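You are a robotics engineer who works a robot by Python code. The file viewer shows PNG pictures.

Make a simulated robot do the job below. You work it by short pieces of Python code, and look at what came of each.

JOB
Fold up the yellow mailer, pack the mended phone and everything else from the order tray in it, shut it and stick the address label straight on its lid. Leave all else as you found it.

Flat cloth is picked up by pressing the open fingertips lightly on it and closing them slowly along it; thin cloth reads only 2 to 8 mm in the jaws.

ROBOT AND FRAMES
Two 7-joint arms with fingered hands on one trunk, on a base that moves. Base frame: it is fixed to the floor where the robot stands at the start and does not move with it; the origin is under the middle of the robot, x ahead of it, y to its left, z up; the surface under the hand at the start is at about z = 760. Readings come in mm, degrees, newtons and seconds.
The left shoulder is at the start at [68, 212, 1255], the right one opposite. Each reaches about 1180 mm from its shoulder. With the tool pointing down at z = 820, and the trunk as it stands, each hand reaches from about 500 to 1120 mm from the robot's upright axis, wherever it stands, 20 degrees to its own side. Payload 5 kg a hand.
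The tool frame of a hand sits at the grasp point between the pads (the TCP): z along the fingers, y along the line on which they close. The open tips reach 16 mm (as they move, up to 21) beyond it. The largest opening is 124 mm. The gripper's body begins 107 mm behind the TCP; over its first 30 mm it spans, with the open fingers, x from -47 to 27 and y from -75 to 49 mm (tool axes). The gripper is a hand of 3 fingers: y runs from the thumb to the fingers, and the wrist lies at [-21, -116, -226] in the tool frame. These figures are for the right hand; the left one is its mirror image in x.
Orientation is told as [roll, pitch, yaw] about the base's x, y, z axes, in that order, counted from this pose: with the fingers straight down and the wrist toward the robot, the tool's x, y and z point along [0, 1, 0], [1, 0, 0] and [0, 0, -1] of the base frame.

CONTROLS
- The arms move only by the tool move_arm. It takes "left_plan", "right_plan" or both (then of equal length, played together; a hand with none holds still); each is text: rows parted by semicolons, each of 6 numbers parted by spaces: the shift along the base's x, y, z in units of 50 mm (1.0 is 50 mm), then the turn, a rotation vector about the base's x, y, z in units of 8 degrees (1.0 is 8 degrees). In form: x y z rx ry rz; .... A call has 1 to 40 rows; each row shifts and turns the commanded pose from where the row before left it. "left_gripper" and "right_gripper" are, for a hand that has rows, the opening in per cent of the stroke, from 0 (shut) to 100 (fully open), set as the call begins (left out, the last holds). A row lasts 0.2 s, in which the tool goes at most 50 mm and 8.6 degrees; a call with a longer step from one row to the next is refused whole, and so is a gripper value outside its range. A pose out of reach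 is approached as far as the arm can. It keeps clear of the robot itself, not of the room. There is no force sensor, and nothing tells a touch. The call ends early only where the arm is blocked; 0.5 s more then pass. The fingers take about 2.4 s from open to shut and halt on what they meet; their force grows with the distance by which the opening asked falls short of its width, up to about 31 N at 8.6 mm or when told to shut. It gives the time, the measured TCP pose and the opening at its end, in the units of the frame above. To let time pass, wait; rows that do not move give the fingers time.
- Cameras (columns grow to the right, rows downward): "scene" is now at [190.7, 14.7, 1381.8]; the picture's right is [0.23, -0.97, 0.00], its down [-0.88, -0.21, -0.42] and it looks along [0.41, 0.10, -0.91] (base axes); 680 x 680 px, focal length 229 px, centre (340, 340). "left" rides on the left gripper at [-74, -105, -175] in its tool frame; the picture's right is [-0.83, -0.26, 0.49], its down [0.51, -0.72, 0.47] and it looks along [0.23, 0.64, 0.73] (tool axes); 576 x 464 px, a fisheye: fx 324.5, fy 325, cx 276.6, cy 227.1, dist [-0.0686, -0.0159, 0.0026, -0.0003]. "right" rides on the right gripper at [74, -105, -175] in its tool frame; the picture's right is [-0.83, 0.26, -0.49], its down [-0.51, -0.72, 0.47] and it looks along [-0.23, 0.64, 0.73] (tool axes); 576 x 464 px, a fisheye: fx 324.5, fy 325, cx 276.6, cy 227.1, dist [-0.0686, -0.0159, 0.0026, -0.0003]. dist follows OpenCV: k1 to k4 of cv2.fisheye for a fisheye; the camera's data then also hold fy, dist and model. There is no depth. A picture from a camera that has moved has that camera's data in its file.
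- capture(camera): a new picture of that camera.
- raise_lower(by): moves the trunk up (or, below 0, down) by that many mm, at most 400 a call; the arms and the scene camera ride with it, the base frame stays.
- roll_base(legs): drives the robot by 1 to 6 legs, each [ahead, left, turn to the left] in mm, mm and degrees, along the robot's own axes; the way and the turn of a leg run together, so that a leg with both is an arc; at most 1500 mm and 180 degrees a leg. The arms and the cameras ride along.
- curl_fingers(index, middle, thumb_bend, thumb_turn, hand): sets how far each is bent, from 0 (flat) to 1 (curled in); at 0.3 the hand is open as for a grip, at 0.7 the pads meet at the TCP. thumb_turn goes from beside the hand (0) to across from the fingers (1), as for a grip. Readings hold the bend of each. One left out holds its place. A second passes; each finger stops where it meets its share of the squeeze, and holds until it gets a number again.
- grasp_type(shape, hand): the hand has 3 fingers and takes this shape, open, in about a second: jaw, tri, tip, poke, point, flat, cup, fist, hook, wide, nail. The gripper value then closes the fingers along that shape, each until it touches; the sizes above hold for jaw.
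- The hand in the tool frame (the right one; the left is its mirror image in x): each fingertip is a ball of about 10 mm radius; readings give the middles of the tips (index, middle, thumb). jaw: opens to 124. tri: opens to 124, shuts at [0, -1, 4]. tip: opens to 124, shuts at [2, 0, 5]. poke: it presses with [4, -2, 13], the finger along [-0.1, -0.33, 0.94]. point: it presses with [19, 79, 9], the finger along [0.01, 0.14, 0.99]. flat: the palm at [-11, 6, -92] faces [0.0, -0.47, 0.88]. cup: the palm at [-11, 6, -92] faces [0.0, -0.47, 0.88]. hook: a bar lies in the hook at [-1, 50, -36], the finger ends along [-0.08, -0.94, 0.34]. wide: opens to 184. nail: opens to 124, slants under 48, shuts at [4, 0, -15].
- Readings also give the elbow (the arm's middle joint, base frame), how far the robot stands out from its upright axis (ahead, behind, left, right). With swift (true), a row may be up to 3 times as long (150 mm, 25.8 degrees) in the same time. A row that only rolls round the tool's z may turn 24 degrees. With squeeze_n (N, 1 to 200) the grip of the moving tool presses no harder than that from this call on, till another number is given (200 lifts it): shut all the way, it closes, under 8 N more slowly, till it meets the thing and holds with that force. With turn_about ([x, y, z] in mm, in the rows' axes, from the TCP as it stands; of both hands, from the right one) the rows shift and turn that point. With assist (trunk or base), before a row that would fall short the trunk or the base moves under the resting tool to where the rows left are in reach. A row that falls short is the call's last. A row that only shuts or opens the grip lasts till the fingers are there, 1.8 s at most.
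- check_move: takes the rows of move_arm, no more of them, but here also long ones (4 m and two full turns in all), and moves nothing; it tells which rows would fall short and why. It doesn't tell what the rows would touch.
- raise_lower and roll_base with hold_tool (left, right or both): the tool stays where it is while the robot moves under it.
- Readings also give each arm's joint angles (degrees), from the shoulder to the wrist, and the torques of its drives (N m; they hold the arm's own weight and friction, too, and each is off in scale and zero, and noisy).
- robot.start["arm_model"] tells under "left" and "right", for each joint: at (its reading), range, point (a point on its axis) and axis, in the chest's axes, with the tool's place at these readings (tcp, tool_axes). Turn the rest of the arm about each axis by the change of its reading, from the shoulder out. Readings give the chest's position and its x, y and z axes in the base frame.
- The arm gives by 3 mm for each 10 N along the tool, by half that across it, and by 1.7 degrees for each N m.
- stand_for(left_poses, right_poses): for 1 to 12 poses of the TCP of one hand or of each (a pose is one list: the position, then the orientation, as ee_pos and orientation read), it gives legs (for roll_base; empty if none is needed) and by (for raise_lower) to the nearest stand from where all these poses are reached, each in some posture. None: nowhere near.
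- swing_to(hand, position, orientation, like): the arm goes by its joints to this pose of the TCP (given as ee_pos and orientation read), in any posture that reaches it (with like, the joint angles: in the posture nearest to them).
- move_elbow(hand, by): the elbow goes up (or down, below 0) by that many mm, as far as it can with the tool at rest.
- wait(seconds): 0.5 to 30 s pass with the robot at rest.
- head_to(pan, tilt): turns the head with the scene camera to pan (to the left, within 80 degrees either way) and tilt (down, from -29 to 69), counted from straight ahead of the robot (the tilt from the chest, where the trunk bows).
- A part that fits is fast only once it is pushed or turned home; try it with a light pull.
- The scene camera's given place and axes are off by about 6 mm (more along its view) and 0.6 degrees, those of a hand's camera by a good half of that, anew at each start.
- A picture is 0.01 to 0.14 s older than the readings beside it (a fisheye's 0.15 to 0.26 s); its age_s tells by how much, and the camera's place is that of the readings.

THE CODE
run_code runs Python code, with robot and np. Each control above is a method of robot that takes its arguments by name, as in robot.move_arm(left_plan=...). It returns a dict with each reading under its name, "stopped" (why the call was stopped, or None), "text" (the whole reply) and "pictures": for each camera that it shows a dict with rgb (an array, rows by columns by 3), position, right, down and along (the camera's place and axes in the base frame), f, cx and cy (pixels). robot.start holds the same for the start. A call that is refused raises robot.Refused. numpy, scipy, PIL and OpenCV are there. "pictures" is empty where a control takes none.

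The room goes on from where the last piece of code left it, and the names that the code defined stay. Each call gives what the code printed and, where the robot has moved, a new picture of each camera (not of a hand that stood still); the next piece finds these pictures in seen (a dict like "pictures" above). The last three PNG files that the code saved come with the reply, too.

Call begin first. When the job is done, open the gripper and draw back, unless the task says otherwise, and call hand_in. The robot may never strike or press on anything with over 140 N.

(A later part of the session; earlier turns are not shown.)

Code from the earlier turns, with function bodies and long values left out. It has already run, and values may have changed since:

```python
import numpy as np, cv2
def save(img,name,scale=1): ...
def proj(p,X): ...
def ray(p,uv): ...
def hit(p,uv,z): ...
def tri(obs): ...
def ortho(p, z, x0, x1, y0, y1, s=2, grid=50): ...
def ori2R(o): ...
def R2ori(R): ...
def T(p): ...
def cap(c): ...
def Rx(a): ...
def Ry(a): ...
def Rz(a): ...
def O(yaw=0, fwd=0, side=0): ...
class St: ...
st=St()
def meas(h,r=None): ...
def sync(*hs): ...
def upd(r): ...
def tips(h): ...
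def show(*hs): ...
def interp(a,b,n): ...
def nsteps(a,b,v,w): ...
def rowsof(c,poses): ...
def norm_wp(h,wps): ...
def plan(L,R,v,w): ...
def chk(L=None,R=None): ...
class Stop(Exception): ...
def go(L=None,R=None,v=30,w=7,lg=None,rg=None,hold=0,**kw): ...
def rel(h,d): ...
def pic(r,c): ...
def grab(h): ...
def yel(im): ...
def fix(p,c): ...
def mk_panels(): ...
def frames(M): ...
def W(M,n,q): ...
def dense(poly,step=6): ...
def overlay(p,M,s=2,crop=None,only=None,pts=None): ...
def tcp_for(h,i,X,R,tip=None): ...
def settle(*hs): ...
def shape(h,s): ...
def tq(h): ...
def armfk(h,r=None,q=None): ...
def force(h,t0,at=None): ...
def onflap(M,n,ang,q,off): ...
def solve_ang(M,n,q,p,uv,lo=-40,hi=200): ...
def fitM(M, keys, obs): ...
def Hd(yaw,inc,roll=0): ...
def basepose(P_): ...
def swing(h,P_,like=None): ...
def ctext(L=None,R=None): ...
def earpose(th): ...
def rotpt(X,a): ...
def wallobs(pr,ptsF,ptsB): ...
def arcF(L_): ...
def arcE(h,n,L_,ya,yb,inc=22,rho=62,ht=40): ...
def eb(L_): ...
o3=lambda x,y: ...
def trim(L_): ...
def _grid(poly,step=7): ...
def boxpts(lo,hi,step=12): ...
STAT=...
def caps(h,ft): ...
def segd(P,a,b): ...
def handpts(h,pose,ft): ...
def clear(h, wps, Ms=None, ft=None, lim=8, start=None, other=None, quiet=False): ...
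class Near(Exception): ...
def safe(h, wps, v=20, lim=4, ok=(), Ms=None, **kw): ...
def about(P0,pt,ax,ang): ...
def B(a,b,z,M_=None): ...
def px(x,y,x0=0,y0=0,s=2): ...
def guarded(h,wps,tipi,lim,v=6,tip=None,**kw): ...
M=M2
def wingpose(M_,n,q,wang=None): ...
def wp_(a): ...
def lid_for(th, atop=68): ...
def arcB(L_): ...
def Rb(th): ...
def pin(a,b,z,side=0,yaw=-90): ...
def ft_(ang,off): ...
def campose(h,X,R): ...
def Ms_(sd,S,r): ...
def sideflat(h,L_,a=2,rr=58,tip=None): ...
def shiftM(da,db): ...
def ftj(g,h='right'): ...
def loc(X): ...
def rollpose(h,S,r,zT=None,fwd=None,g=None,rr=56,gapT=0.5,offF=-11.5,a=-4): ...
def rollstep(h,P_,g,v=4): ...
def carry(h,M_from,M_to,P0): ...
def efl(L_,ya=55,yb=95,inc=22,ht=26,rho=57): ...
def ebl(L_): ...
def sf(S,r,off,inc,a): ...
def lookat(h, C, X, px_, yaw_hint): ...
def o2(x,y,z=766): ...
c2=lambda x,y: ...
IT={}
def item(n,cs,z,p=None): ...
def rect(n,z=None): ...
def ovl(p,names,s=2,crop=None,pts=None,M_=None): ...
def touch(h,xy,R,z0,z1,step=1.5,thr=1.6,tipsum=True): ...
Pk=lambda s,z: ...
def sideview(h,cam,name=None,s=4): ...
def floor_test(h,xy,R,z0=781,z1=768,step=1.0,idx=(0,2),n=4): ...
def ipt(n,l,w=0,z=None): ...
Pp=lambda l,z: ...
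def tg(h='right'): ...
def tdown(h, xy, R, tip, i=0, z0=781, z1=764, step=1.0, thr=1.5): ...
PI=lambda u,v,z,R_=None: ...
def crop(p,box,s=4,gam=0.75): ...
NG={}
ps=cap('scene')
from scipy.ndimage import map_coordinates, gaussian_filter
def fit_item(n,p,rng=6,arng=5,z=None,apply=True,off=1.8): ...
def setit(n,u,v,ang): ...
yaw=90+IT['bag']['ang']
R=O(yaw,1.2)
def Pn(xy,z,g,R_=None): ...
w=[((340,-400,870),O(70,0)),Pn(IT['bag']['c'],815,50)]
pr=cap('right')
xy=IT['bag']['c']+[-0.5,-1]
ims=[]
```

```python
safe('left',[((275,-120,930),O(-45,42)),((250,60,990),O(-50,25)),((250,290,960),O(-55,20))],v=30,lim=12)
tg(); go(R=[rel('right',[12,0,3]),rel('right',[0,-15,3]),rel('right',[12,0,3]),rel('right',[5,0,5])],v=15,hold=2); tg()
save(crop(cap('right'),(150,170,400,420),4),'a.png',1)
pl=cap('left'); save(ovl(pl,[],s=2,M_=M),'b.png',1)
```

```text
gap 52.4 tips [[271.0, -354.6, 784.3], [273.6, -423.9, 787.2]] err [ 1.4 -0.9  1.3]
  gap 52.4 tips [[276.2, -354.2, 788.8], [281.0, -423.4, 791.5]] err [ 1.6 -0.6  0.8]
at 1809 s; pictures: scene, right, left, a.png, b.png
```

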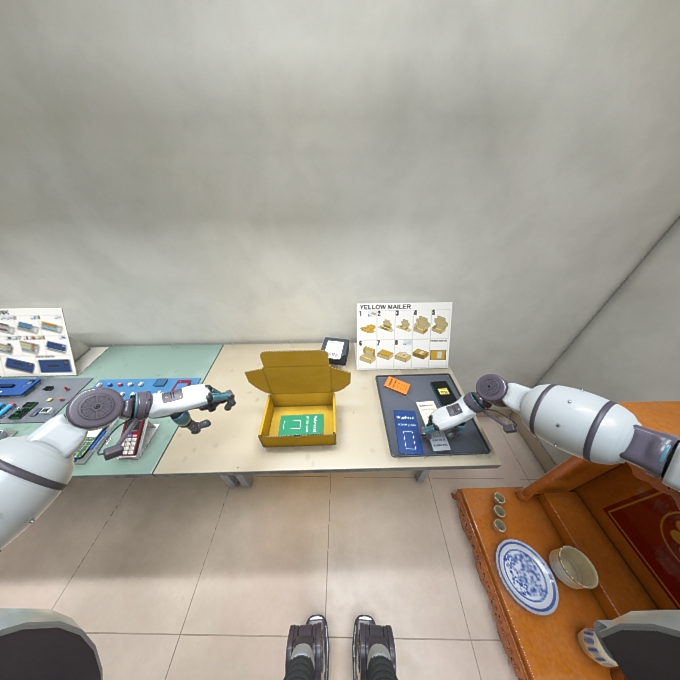

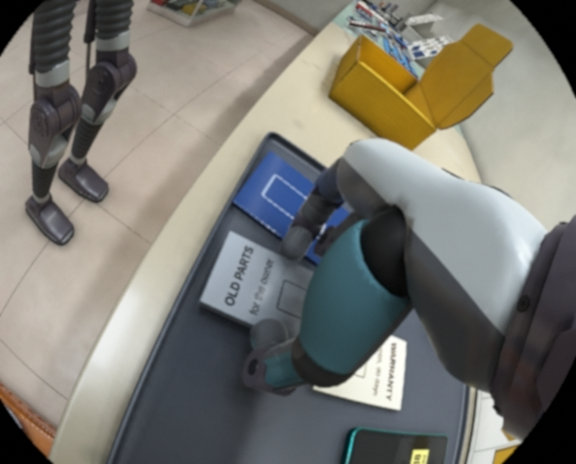

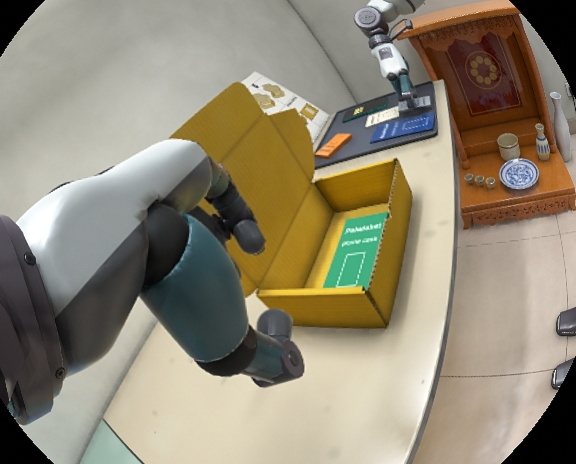

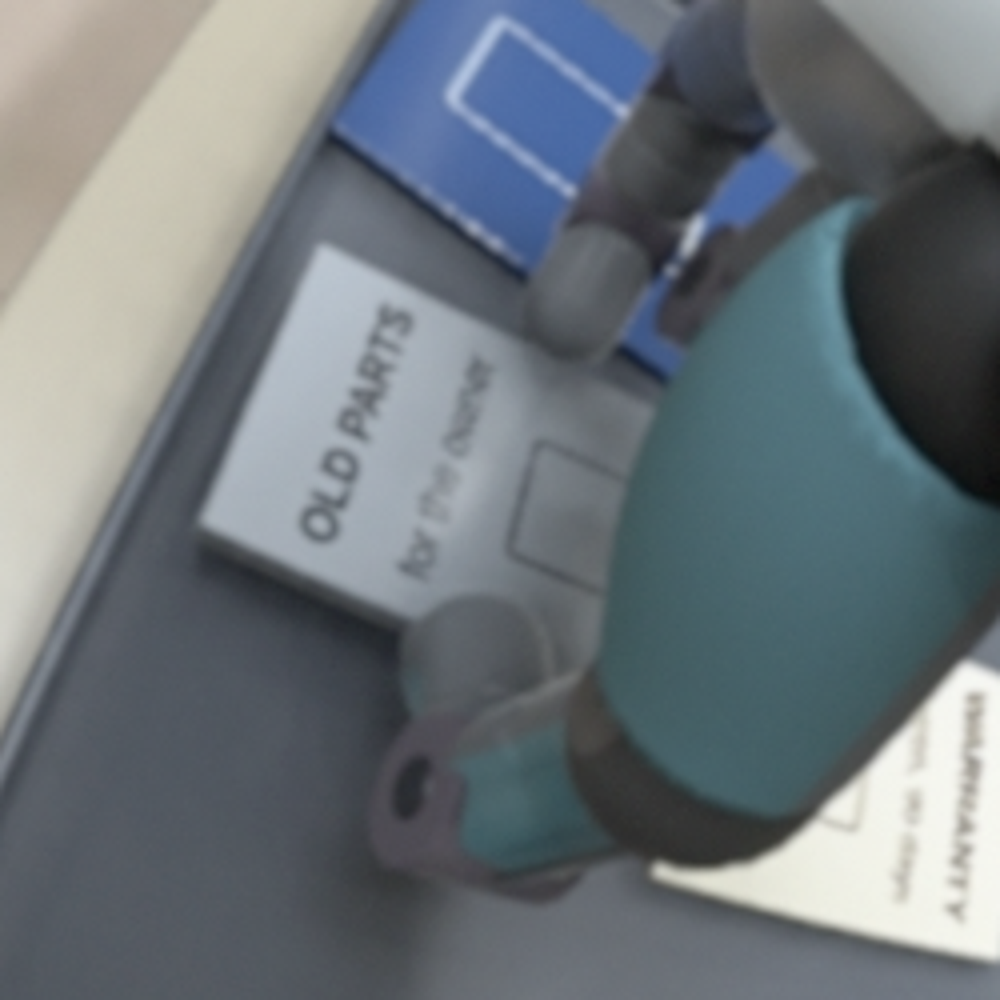

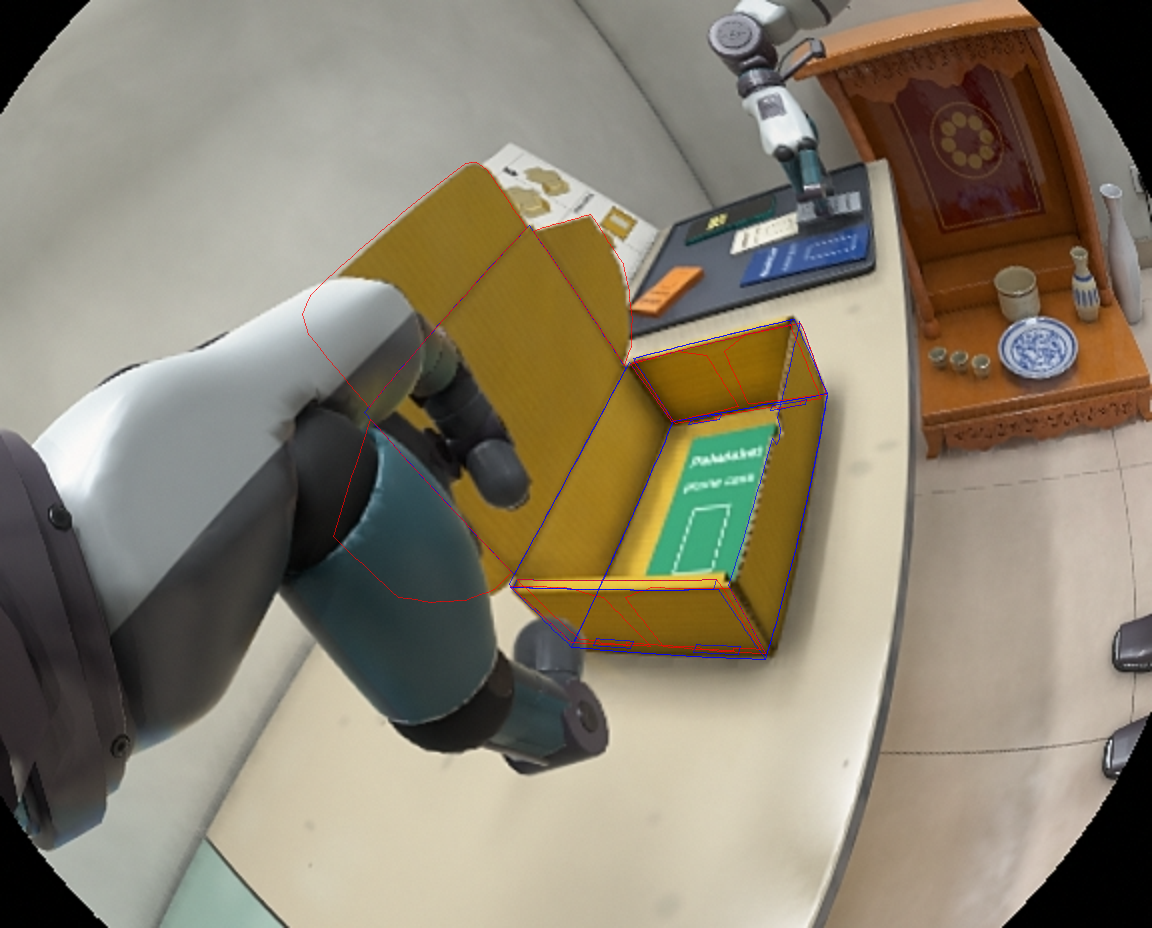

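```python
xy=np.array([283,-486.])
go(R=Pn(xy,789,42),v=12,hold=1); tg()
for z in (782,778,776,774.5):
    go(R=Pn(xy,z,42),v=3); print(z,end=''); tg()
go(R=Pn(xy,776,49),rg=49,v=1.7,hold=2); tg()
go(R=Pn(xy,810,49),v=8)
setit('bag',284,-486,3)
pr=cap('right'); fit_item('bag',pr,rng=4,arng=3.4)
# over the warranty card
yaw=90+IT['warr']['ang']; R=O(yaw,1.2)
go(R=rel('right',[0,0,10]),rg=58,hold=4)
for g in (58,56,54):
    go(R=rel('right',[0,0,0]),rg=g,hold=6); NG[g]=np.array(st.r['right_fingertips'])[[0,2]]; print(g,NG[g].tolist(),st.r['right_finger_gap'])
for g in (57,55,53,51,49): NG[g]=(NG[g+1]+NG[g-1])/2
safe('right',[Pn(IT['warr']['c'],810,54)],v=15,lim=8); go(R=Pn(IT['warr']['c'],792,54),v=8,hold=1); tg()
pr=cap('right'); fit_item('warr',pr,rng=2,arng=1.7,apply=False); fit_item('phone',pr,rng=4,arng=3.4,apply=False); save(ovl(pr,IT,s=3,crop=(0,100,480,464),pts=list(tips('right'))),'a.png',1)
```

```text
gap 52.4 tips [[282.2, -452.0, 788.4], [287.0, -521.2, 791.0]] err [ 1.6 -0.7  2. ]
782  gap 52.0 tips [[281.7, -451.8, 783.0], [286.5, -520.7, 783.8]] err [ 1.2 -0.2  1.8]
778  gap 52.0 tips [[282.3, -451.3, 778.7], [285.3, -520.2, 779.3]] err [1.8 0.3 1.5]
776  gap 51.9 tips [[281.9, -451.8, 779.3], [286.3, -519.7, 778.6]] err [1.6 0.3 3. ]
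774.5  gap 51.6 tips [[282.1, -452.6, 778.4], [286.5, -520.6, 777.7]] err [ 1.8 -0.5  3.6]
Traceback (most recent call last):
  File "code186", line 5, in <module>
    go(R=Pn(xy,776,49),rg=49,v=1.7,hold=2); tg()
         ~~^^^^^^^^^^^
  File "code182", line 28, in Pn
    return (np.r_[xy,z]-R_@NG[g].mean(0),R_)
                           ~~^^^
KeyError: 49
at 1814 s; pictures: scene, right
```

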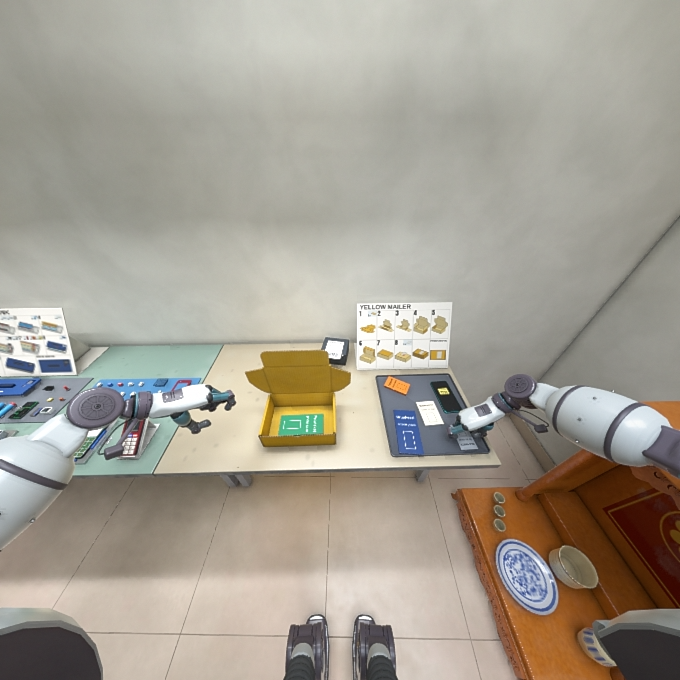

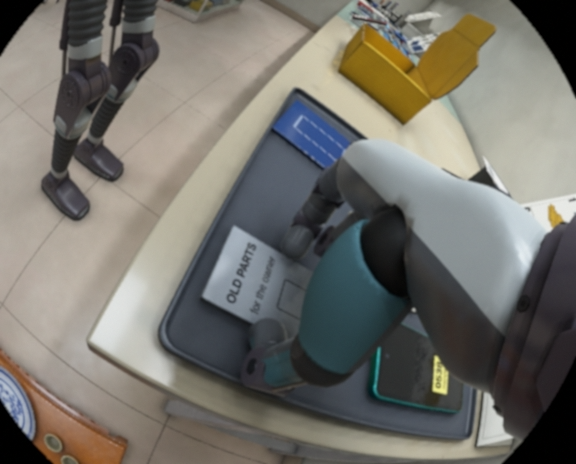

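```python
NG[49]=(NG[48]+NG[50])/2; NG[51]=(NG[52]+NG[50])/2
go(R=Pn(xy,778,49),rg=49,v=3,hold=2); tg()
go(R=Pn(xy,810,49),v=8)
setit('bag',284,-486,3)
pr=cap('right'); fit_item('bag',pr,rng=4,arng=3.4)
yaw=90+IT['warr']['ang']; R=O(yaw,1.2)
go(R=rel('right',[0,0,10]),rg=60,hold=4)
for g in (60,58,56,54):
    go(R=rel('right',[0,0,0]),rg=g,hold=6); NG[g]=np.array(st.r['right_fingertips'])[[0,2]]; print(g,NG[g].tolist(),st.r['right_finger_gap'])
for g in (59,57,55,53): NG[g]=(NG[g+1]+NG[g-1])/2
safe('right',[Pn(IT['warr']['c'],810,54)],v=15,lim=8); go(R=Pn(IT['warr']['c'],792,54),v=8,hold=1); tg()
pr=cap('right'); fit_item('warr',pr,rng=2,arng=1.7,apply=False); fit_item('phone',pr,rng=4,arng=3.4,apply=False); save(ovl(pr,IT,s=3,crop=(0,100,480,464),pts=list(tips('right'))),'a.png',1)
```

```text
gap 60.6 tips [[281.6, -445.1, 780.2], [286.0, -526.2, 779.5]] err [ 0.2 -0.3  2. ]
bag -> [ 284.3 -485.     2.9] shift [ 0.3  1.  -0.1] score 11.02
60 [[1.0, 47.5, 5.2], [-0.8, -48.4, 3.7]] 74.2
58 [[0.1, 45.9, 5.5], [0.1, -47.1, 3.4]] 72.2
56 [[0.0, 44.3, 3.4], [-0.5, -45.5, 2.1]] 70.6
54 [[0.5, 36.9, 2.0], [0.0, -39.3, 1.6]] 70.1
  gap 70.1 tips [[378.3, -355.8, 793.6], [385.2, -431.6, 792.4]] err [0.3 0.9 1. ]
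warr -> [ 382.6 -396.     4.2] shift [ 1.1 -1.4 -0.7] score 9.61
phone -> [ 458.4 -484.3    5.4] shift [ 1.4 -1.3  0.9] score 6.84
at 1828 s; pictures: scene, right, a.png
```

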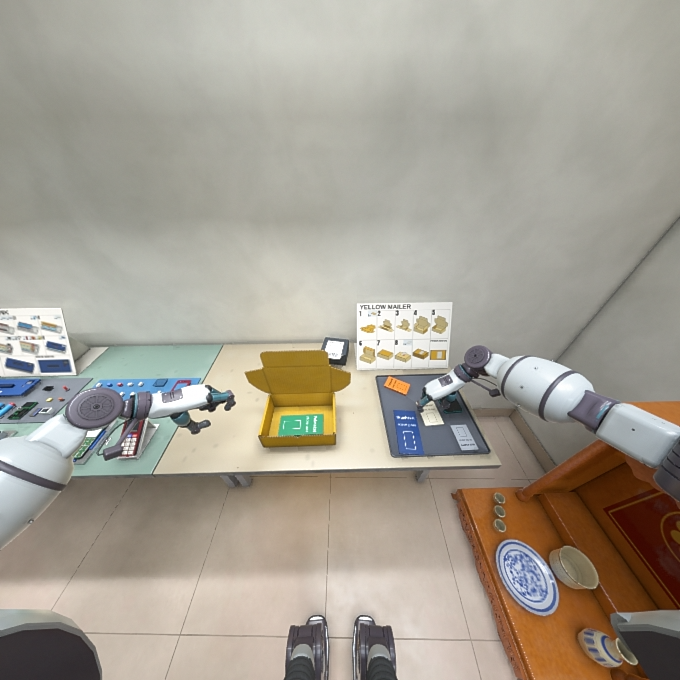

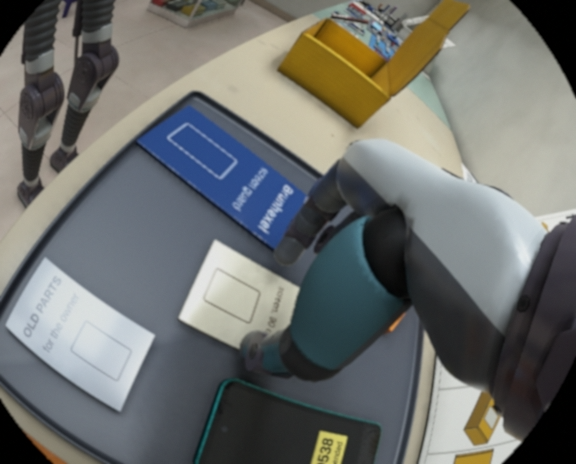

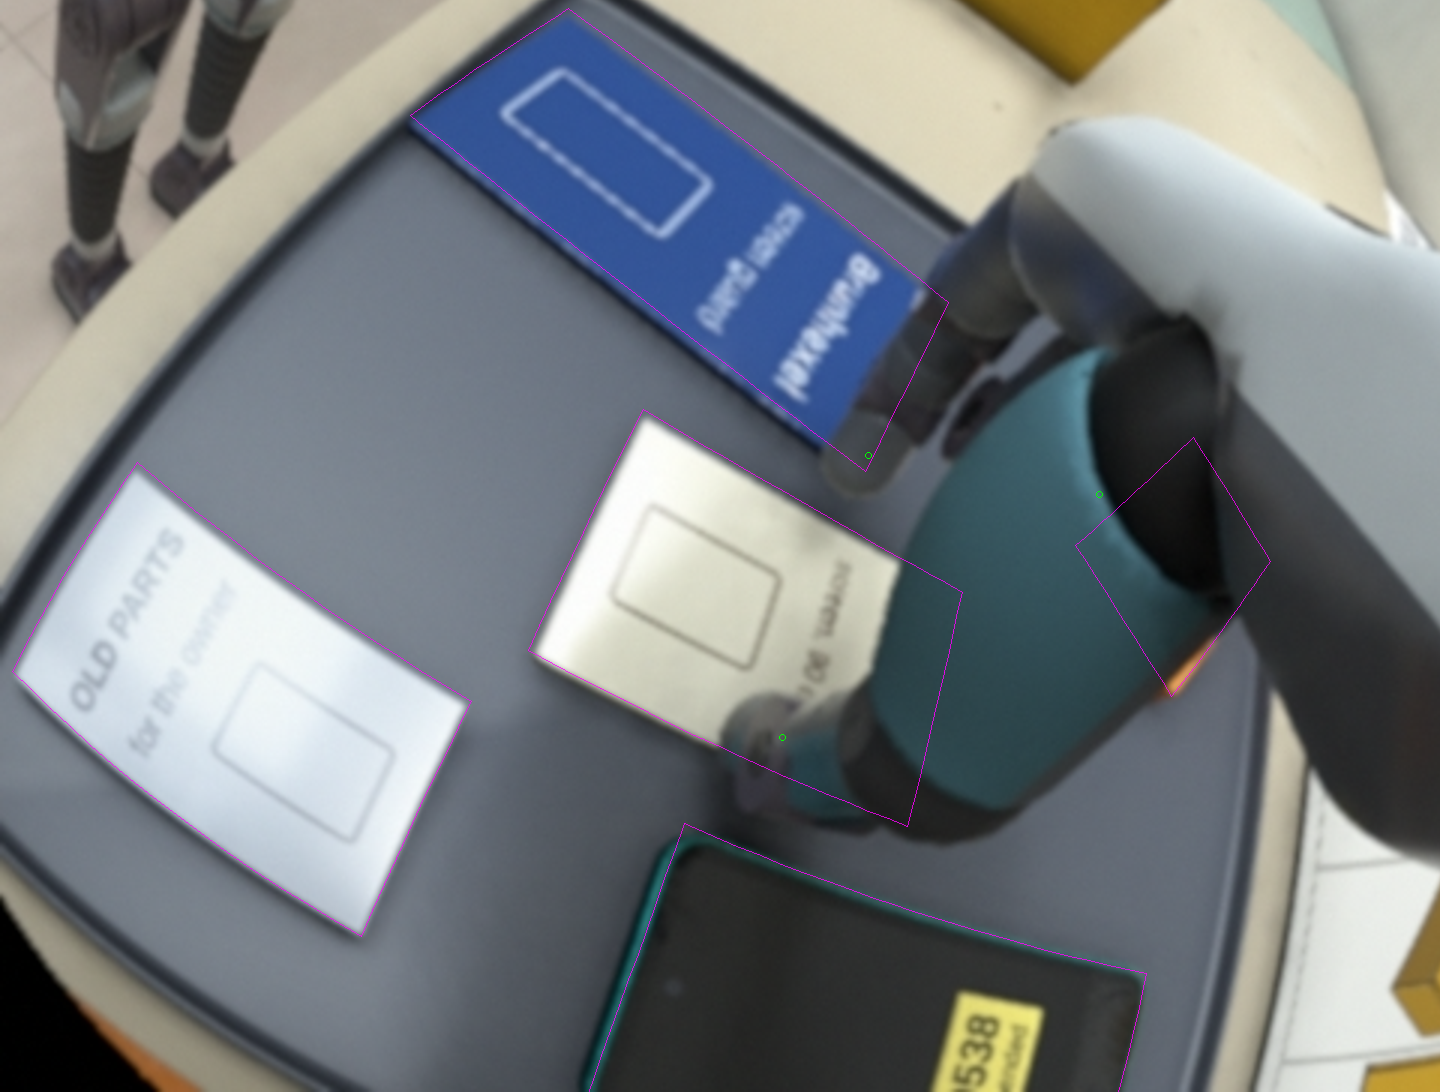

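```python
NG[54]=(NG[56]+NG[52])/2
for g in (55,53): NG[g]=(NG[g+1]+NG[g-1])/2
setit('warr',382,-395.6,4.4); setit('phone',458.4,-484,5.4)
xy=IT['warr']['c']+[-1,-0.5]; R=O(94.4,1.2)
go(R=Pn(xy,788,57),rg=61,v=4,hold=2,squeeze_n=200); go(R=Pn(xy,783,55),rg=55,v=4,hold=3); tg()
for z in (779,777,775.5,774,772.5):
    go(R=Pn(xy,z,55),v=3); print(z,end=''); tg()
for g in (52,49):
    go(R=Pn(xy,773,g),rg=g,v=1.5,hold=1,squeeze_n=6); print('g',g,end=''); tg()
save(crop(cap('right'),(150,190,400,420),4),'a.png',1)
```

```text
gap 70.2 tips [[377.1, -357.1, 784.2], [384.7, -433.3, 781.5]] err [0.5 0.9 0.9]
779  gap 69.2 tips [[378.2, -353.9, 779.4], [385.9, -441.2, 779.7]] err [ 0.2 -1.5 -0.5]
777  gap 69.2 tips [[378.9, -353.6, 778.6], [386.5, -440.9, 778.9]] err [ 0.8 -1.2  0.7]
775.5  gap 69.2 tips [[378.3, -353.1, 777.4], [383.9, -441.0, 775.9]] err [ 0.3 -0.7  1. ]
774  gap 66.2 tips [[377.9, -354.3, 775.6], [384.6, -438.5, 776.4]] err [-0.2 -1.9  0.8]
772.5  gap 66.9 tips [[379.7, -351.5, 776.6], [387.4, -435.2, 776.3]] err [2.1 0.7 3.3]
g 52  gap 63.3 tips [[379.6, -351.3, 776.8], [384.9, -435.4, 778.4]] err [1.3 1.5 3.5]
g 49  gap 61.7 tips [[379.8, -358.3, 776.3], [386.6, -432.2, 777.1]] err [1.2 0.6 4.4]
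at 1836 s; pictures: scene, right, a.png
```

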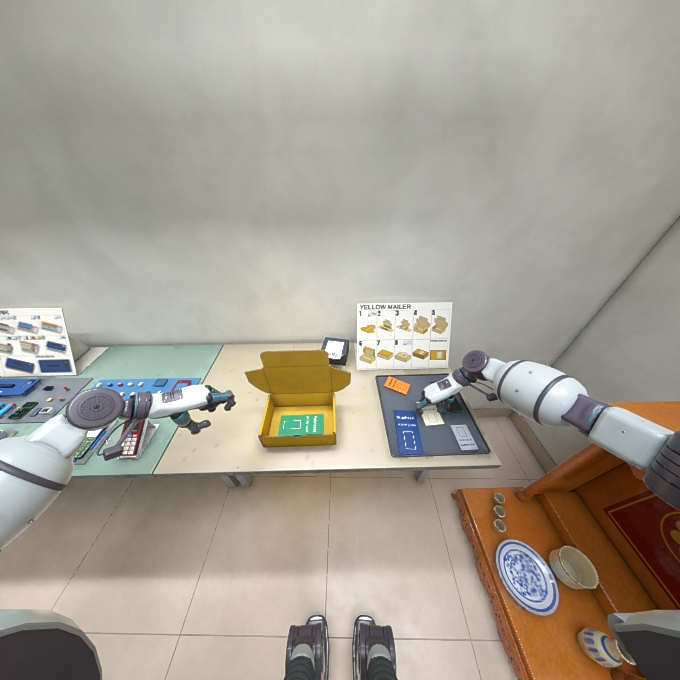

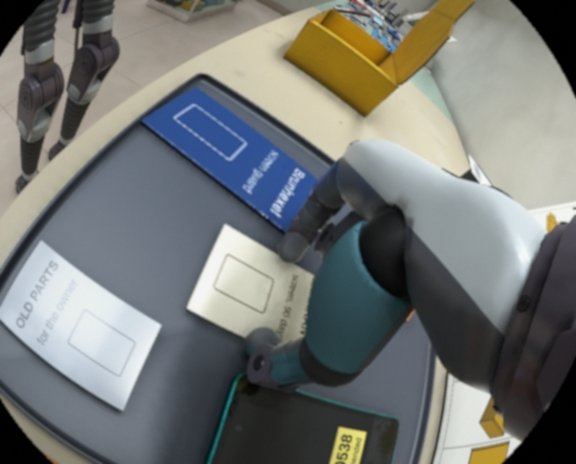

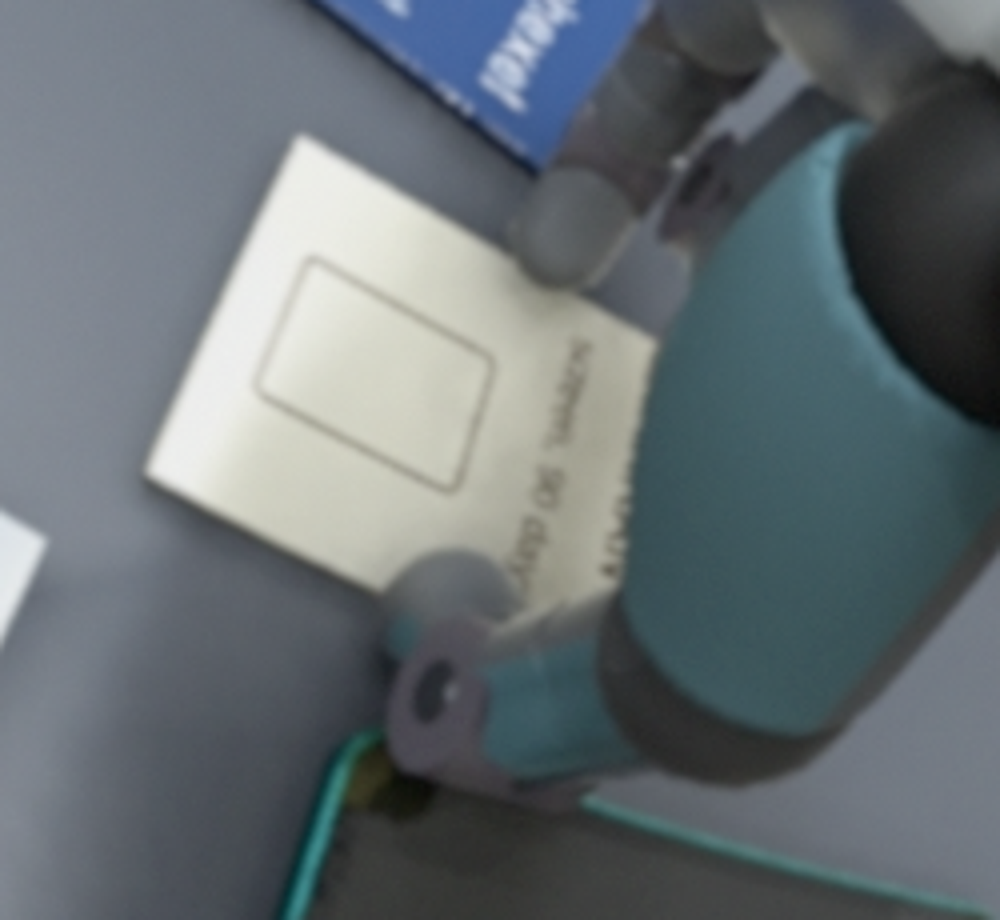

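```python
go(R=Pn(xy,772.5,48),rg=45,v=1.5,hold=2,squeeze_n=5); tg()
go(R=rel('right',[0,0,0]),rg=38,hold=2); tg()
ims=[crop(cap('right'),(150,200,400,400),3)]
if st.r['right_finger_gap']>55:
    for dz in (4,4,5):
        go(R=rel('right',[0,0,dz]),v=2,hold=1); tg(); ims.append(crop(cap('right'),(150,200,400,400),3))
    save(np.vstack([np.hstack(ims[:2]),np.hstack(ims[2:])]),'a.png',1)
else: save(ims[0],'a.png',1)
```

```text
gap 60.9 tips [[379.6, -358.0, 776.0], [385.3, -433.1, 777.1]] err [1.1 0.8 5.4]
  gap 60.9 tips [[379.6, -358.0, 776.1], [385.3, -433.1, 777.2]] err [1.1 0.8 5.5]
  gap 60.8 tips [[379.4, -358.6, 777.0], [384.7, -434.4, 778.9]] err [ 0.7 -0.4  1.6]
  gap 60.5 tips [[380.7, -357.7, 780.2], [386.0, -433.5, 782.2]] err [2.  0.5 0.9]
  gap 60.5 tips [[379.5, -357.9, 787.2], [384.9, -433.7, 789.2]] err [0.9 0.3 2.9]
at 1840 s; pictures: scene, right, a.png
```

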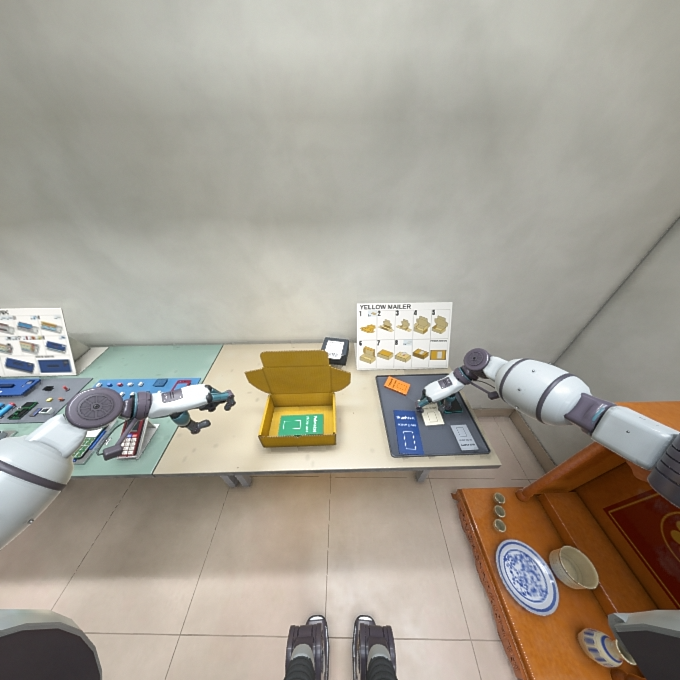

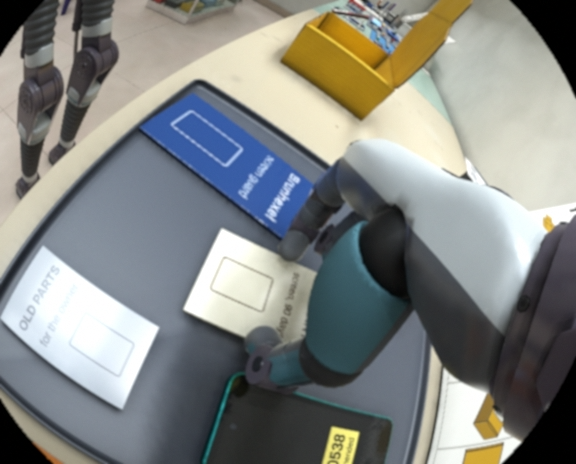

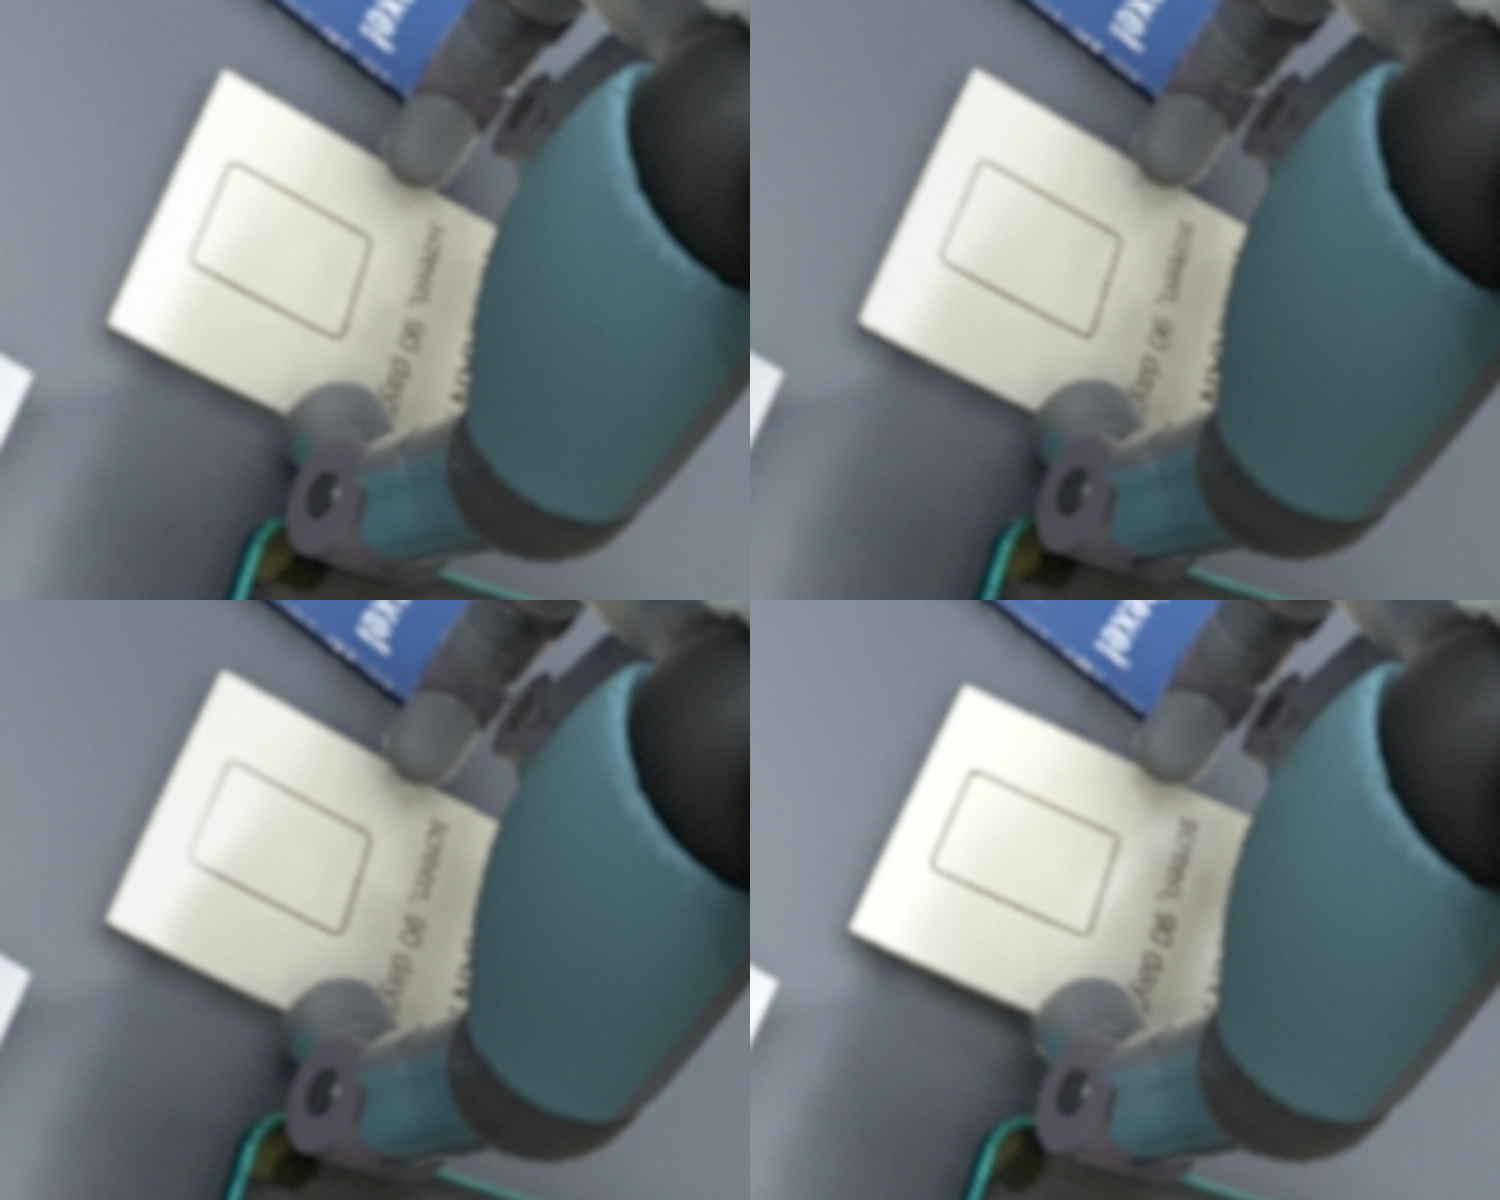

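```python
from scipy.optimize import least_squares
p=cap('right'); t=tips('right'); mid=(t[0]+t[2])/2; print(mid)
def cardpts(x,n='warr'):
    L,Wd=IT[n]['L']/2,IT[n]['W']/2
    Q=Rz(x[3])@Ry(x[4]); return np.array([[-L,Wd,0],[-L,-Wd,0],[0,Wd,0],[0,-Wd,0],[L,Wd,0],[L,-Wd,0]])@Q.T+x[:3]
for uv in ((221.3,227.7),(182.7,309.7)):
    print([ (z,hit(p,uv,z).round(1).tolist()) for z in (766.5,770,774,778)])
go(R=rel('right',[0,0,8]),v=2,hold=1); tg()
p2=cap('right'); save(np.hstack([crop(p,(150,200,400,400),3),crop(p2,(150,200,400,400),3)]),'a.png',1)
pl=cap('left'); save(crop(pl,(340,50,460,150),8),'b.png',1)
```

```text
[ 382.2 -395.8  788.2]
[(766.5, [329.8, -362.4, 766.5]), (770, [329.6, -365.0, 770.0]), (774, [329.4, -368.1, 774.0]), (778, [329.1, -371.2, 778.0])]
[(766.5, [335.6, -433.3, 766.5]), (770, [335.2, -434.7, 770.0]), (774, [334.9, -436.3, 774.0]), (778, [334.5, -437.8, 778.0])]
  gap 60.5 tips [[380.0, -358.8, 794.8], [385.3, -434.6, 796.8]] err [ 1.3 -0.6  2.5]
at 1841 s; pictures: scene, right, a.png, b.png
```

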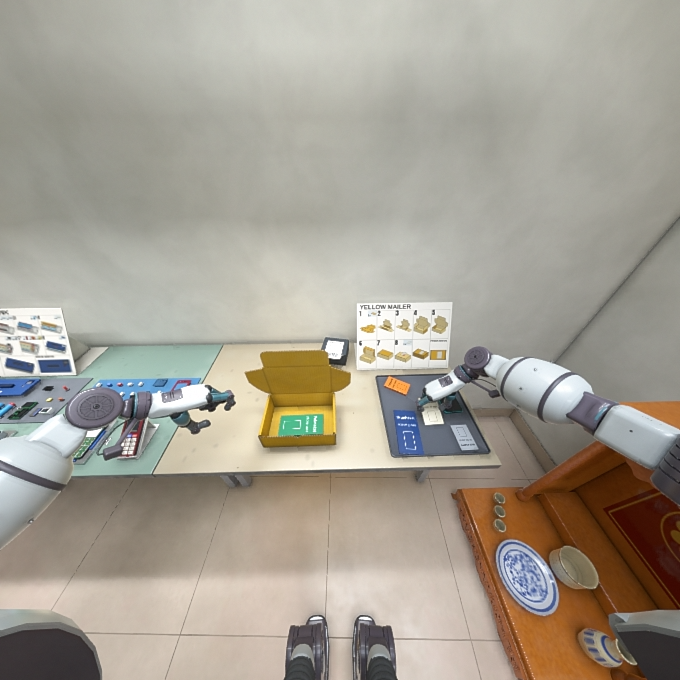

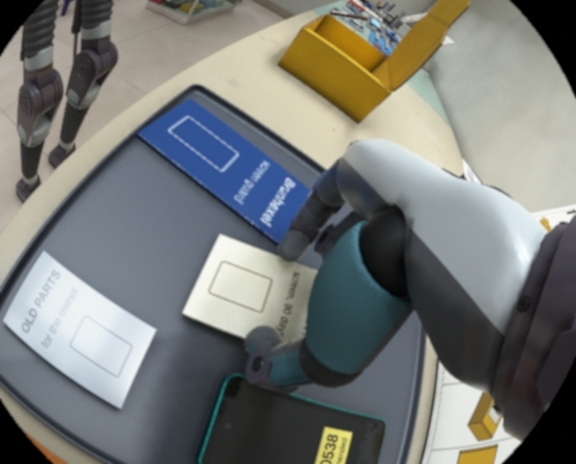

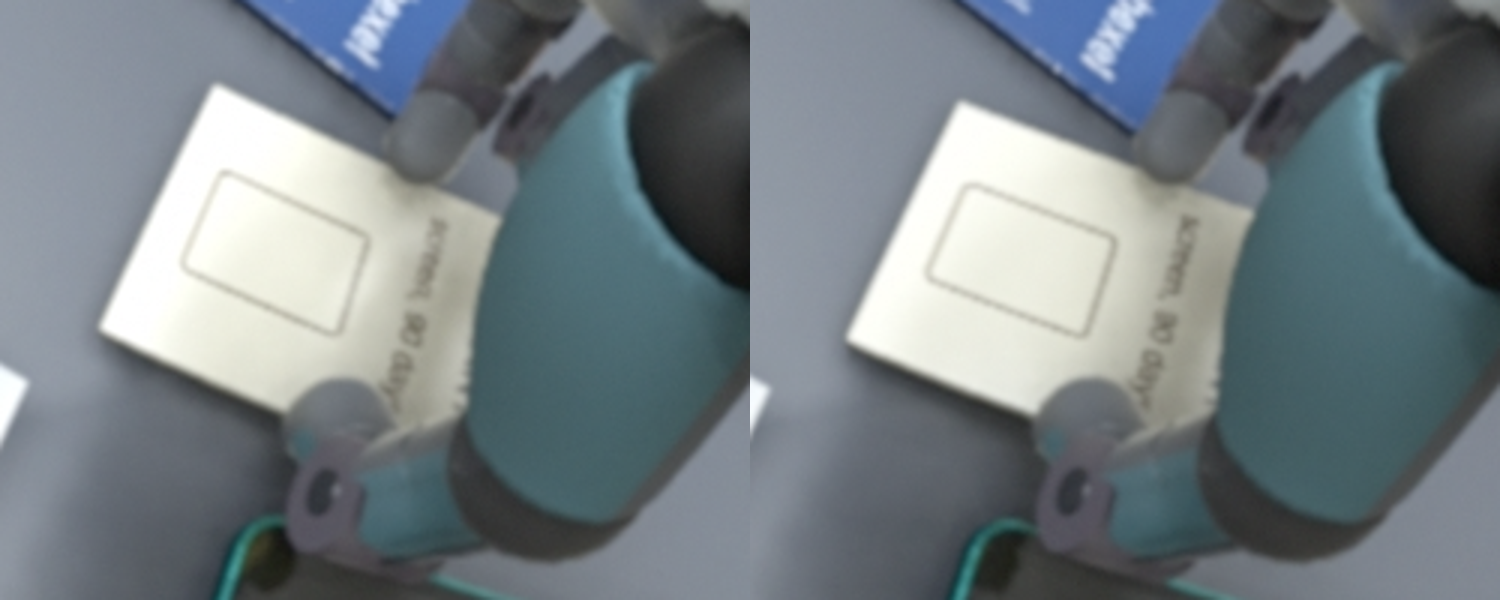

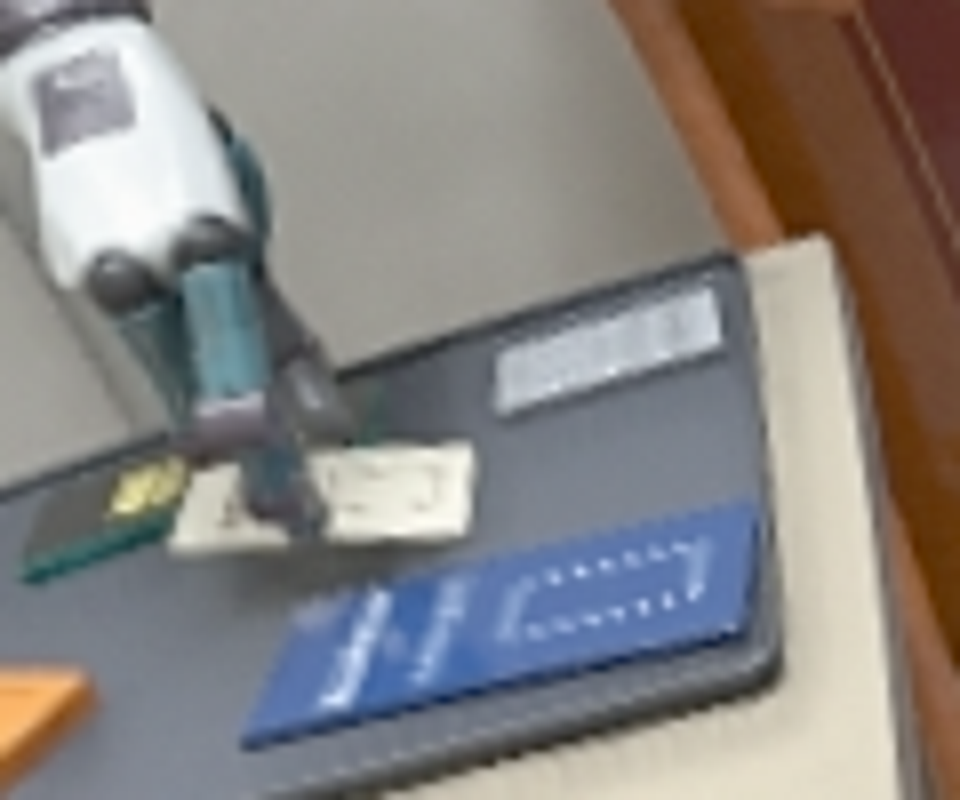

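```python
go(R=rel('right',[0,0,-10]),v=2,hold=1); tg()
for m in (0.86,0.81,0.78):
    upd(robot.curl_fingers(middle=m,hand='right')); print(m,st.r['right_fingertips'],st.r['right_finger_gap'],st.r['right_bend'])
p2=cap('right'); pl=cap('left'); save(np.hstack([crop(p2,(150,200,400,400),4),crop(pl,(340,50,460,150),8)]),'a.png',1)
```

```text
gap 60.0 tips [[379.5, -358.3, 783.0], [385.8, -433.1, 783.3]] err [ 0.9 -0.   0.6]
0.86 [[0.7, 36.7, -3.9], [-14.5, -3.3, -65.8], [0.2, -38.4, -5.8]] 59.6 [0.56, 0.97, 0.43, 1.0]
0.81 [[0.7, 36.7, -3.9], [-14.6, -3.3, -60.0], [0.2, -38.4, -5.8]] 59.6 [0.56, 0.94, 0.43, 1.0]
0.78 [[0.7, 36.7, -3.9], [-14.6, -3.8, -56.4], [0.2, -38.4, -5.8]] 59.6 [0.56, 0.92, 0.43, 1.0]
at 1845 s; pictures: scene, right, a.png
```

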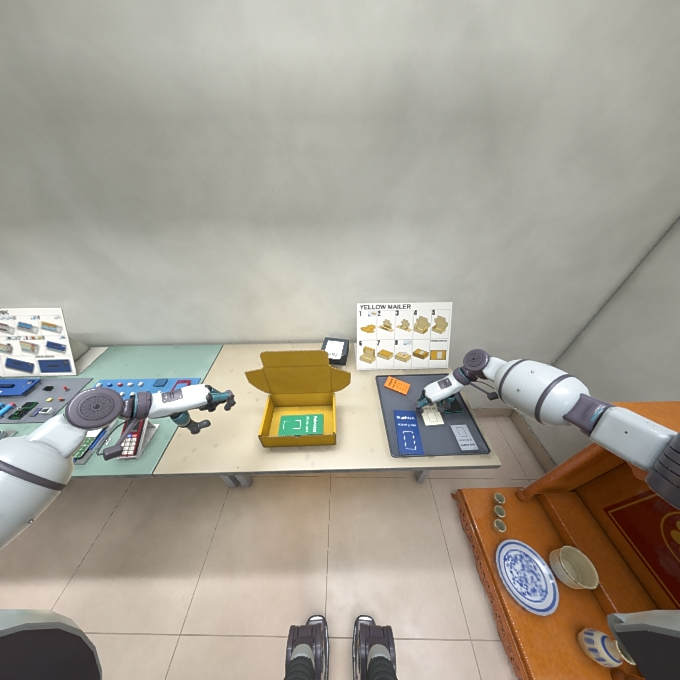

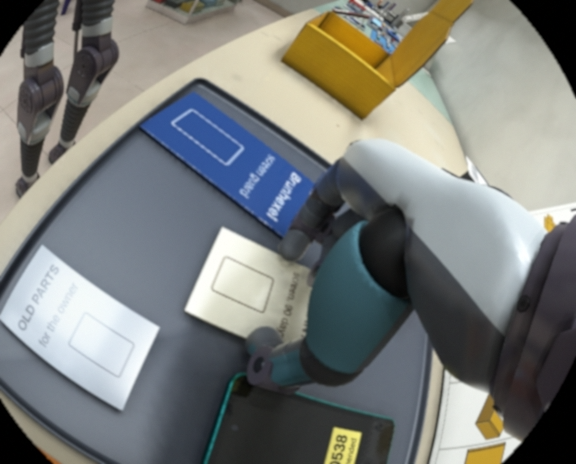

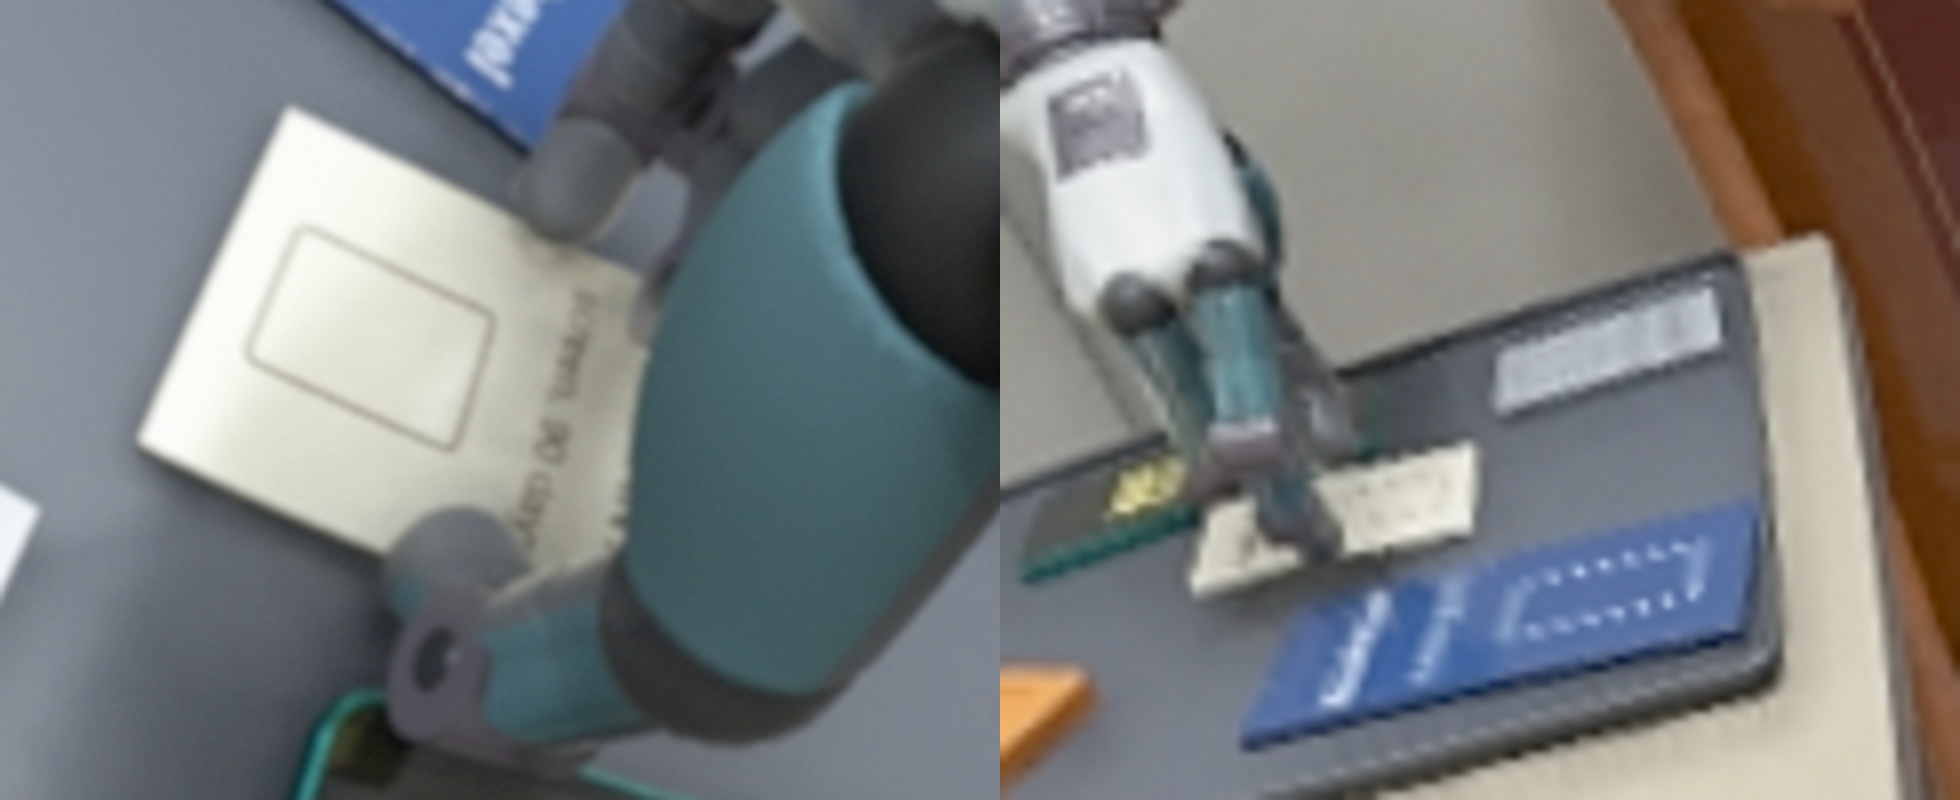

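```python
go(R=rel('right',[0,0,-5.5]),v=2,hold=1); tg()
upd(robot.curl_fingers(index=0.46,thumb_bend=0.46,hand='right')); tg(); print(st.r['right_fingertips'],st.r['right_bend'])
go(R=rel('right',[0,0,15]),v=4); tg()
p2=cap('right'); fit_item('warr',p2,rng=4,arng=3.4); fit_item('phone',p2,rng=2,arng=1.7,apply=False); save(ovl(p2,IT,s=2),'a.png',1)
safe('right',[((390,-400,900),O(90,0))],v=20,lim=4,ok=('tray',))
shape('right','nail'); go(R=rel('right',[0,0,0]),rg=38,hold=10,squeeze_n=200); print(st.r['right_fingertips'],st.r['right_bend'])
for m in (0.3,0.25,0.2,0.17,0.14,0.11,0.08):
    upd(robot.curl_fingers(middle=m,hand='right')); go(R=rel('right',[0,0,0]),hold=2); print(m,st.r['right_fingertips'],st.r['right_bend'])
```

```text
gap 59.6 tips [[378.7, -358.4, 778.8], [385.1, -433.2, 778.0]] err [ 0.2 -0.1  0.8]
  gap 60.8 tips [[373.8, -354.2, 777.5], [387.3, -429.2, 778.4]] err [0.2 0.3 1.1]
[[5.5, 40.8, -3.4], [-13.7, -4.8, -52.1], [-2.2, -35.0, -5.8]] [0.53, 0.91, 0.45, 1.0]
  gap 58.4 tips [[369.6, -362.2, 786.6], [390.3, -432.0, 789.6]] err [-1.  -0.9  0.2]
warr -> [ 381.9 -392.1    7. ] shift [-0.1  3.5  2.6] score 9.95
phone -> [ 459.6 -483.9    5.4] shift [1.2 0.1 0. ] score 7.08
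[[2.9, 33.5, -15.2], [-13.4, -5.2, -57.3], [3.0, -34.0, -16.2]] [0.64, 0.93, 0.45, 1.0]
0.3 [[3.2, 34.6, -15.6], [-16.0, 51.0, -4.0], [2.1, -34.0, -15.8]] [0.64, 0.46, 0.45, 1.0]
0.25 [[3.2, 34.6, -15.6], [-16.1, 81.6, 3.0], [2.1, -33.8, -16.6]] [0.64, 0.25, 0.45, 1.0]
0.2 [[3.2, 34.6, -15.6], [-16.1, 93.5, 1.2], [2.1, -33.8, -16.6]] [0.64, 0.2, 0.45, 1.0]
0.17 [[3.2, 34.6, -15.6], [-15.3, 98.5, -2.3], [2.1, -33.8, -16.6]] [0.64, 0.17, 0.45, 1.0]
0.14 [[3.2, 34.6, -15.6], [-14.9, 104.9, -5.0], [2.1, -33.8, -16.6]] [0.64, 0.14, 0.45, 1.0]
0.11 [[3.2, 34.6, -15.6], [-14.7, 110.8, -7.2], [2.2, -33.5, -15.2]] [0.64, 0.11, 0.44, 1.0]
0.08 [[3.2, 34.6, -15.6], [-15.6, 116.6, -10.8], [2.2, -33.5, -15.2]] [0.64, 0.08, 0.42, 1.0]
at 1868 s; pictures: scene, right, a.png
```

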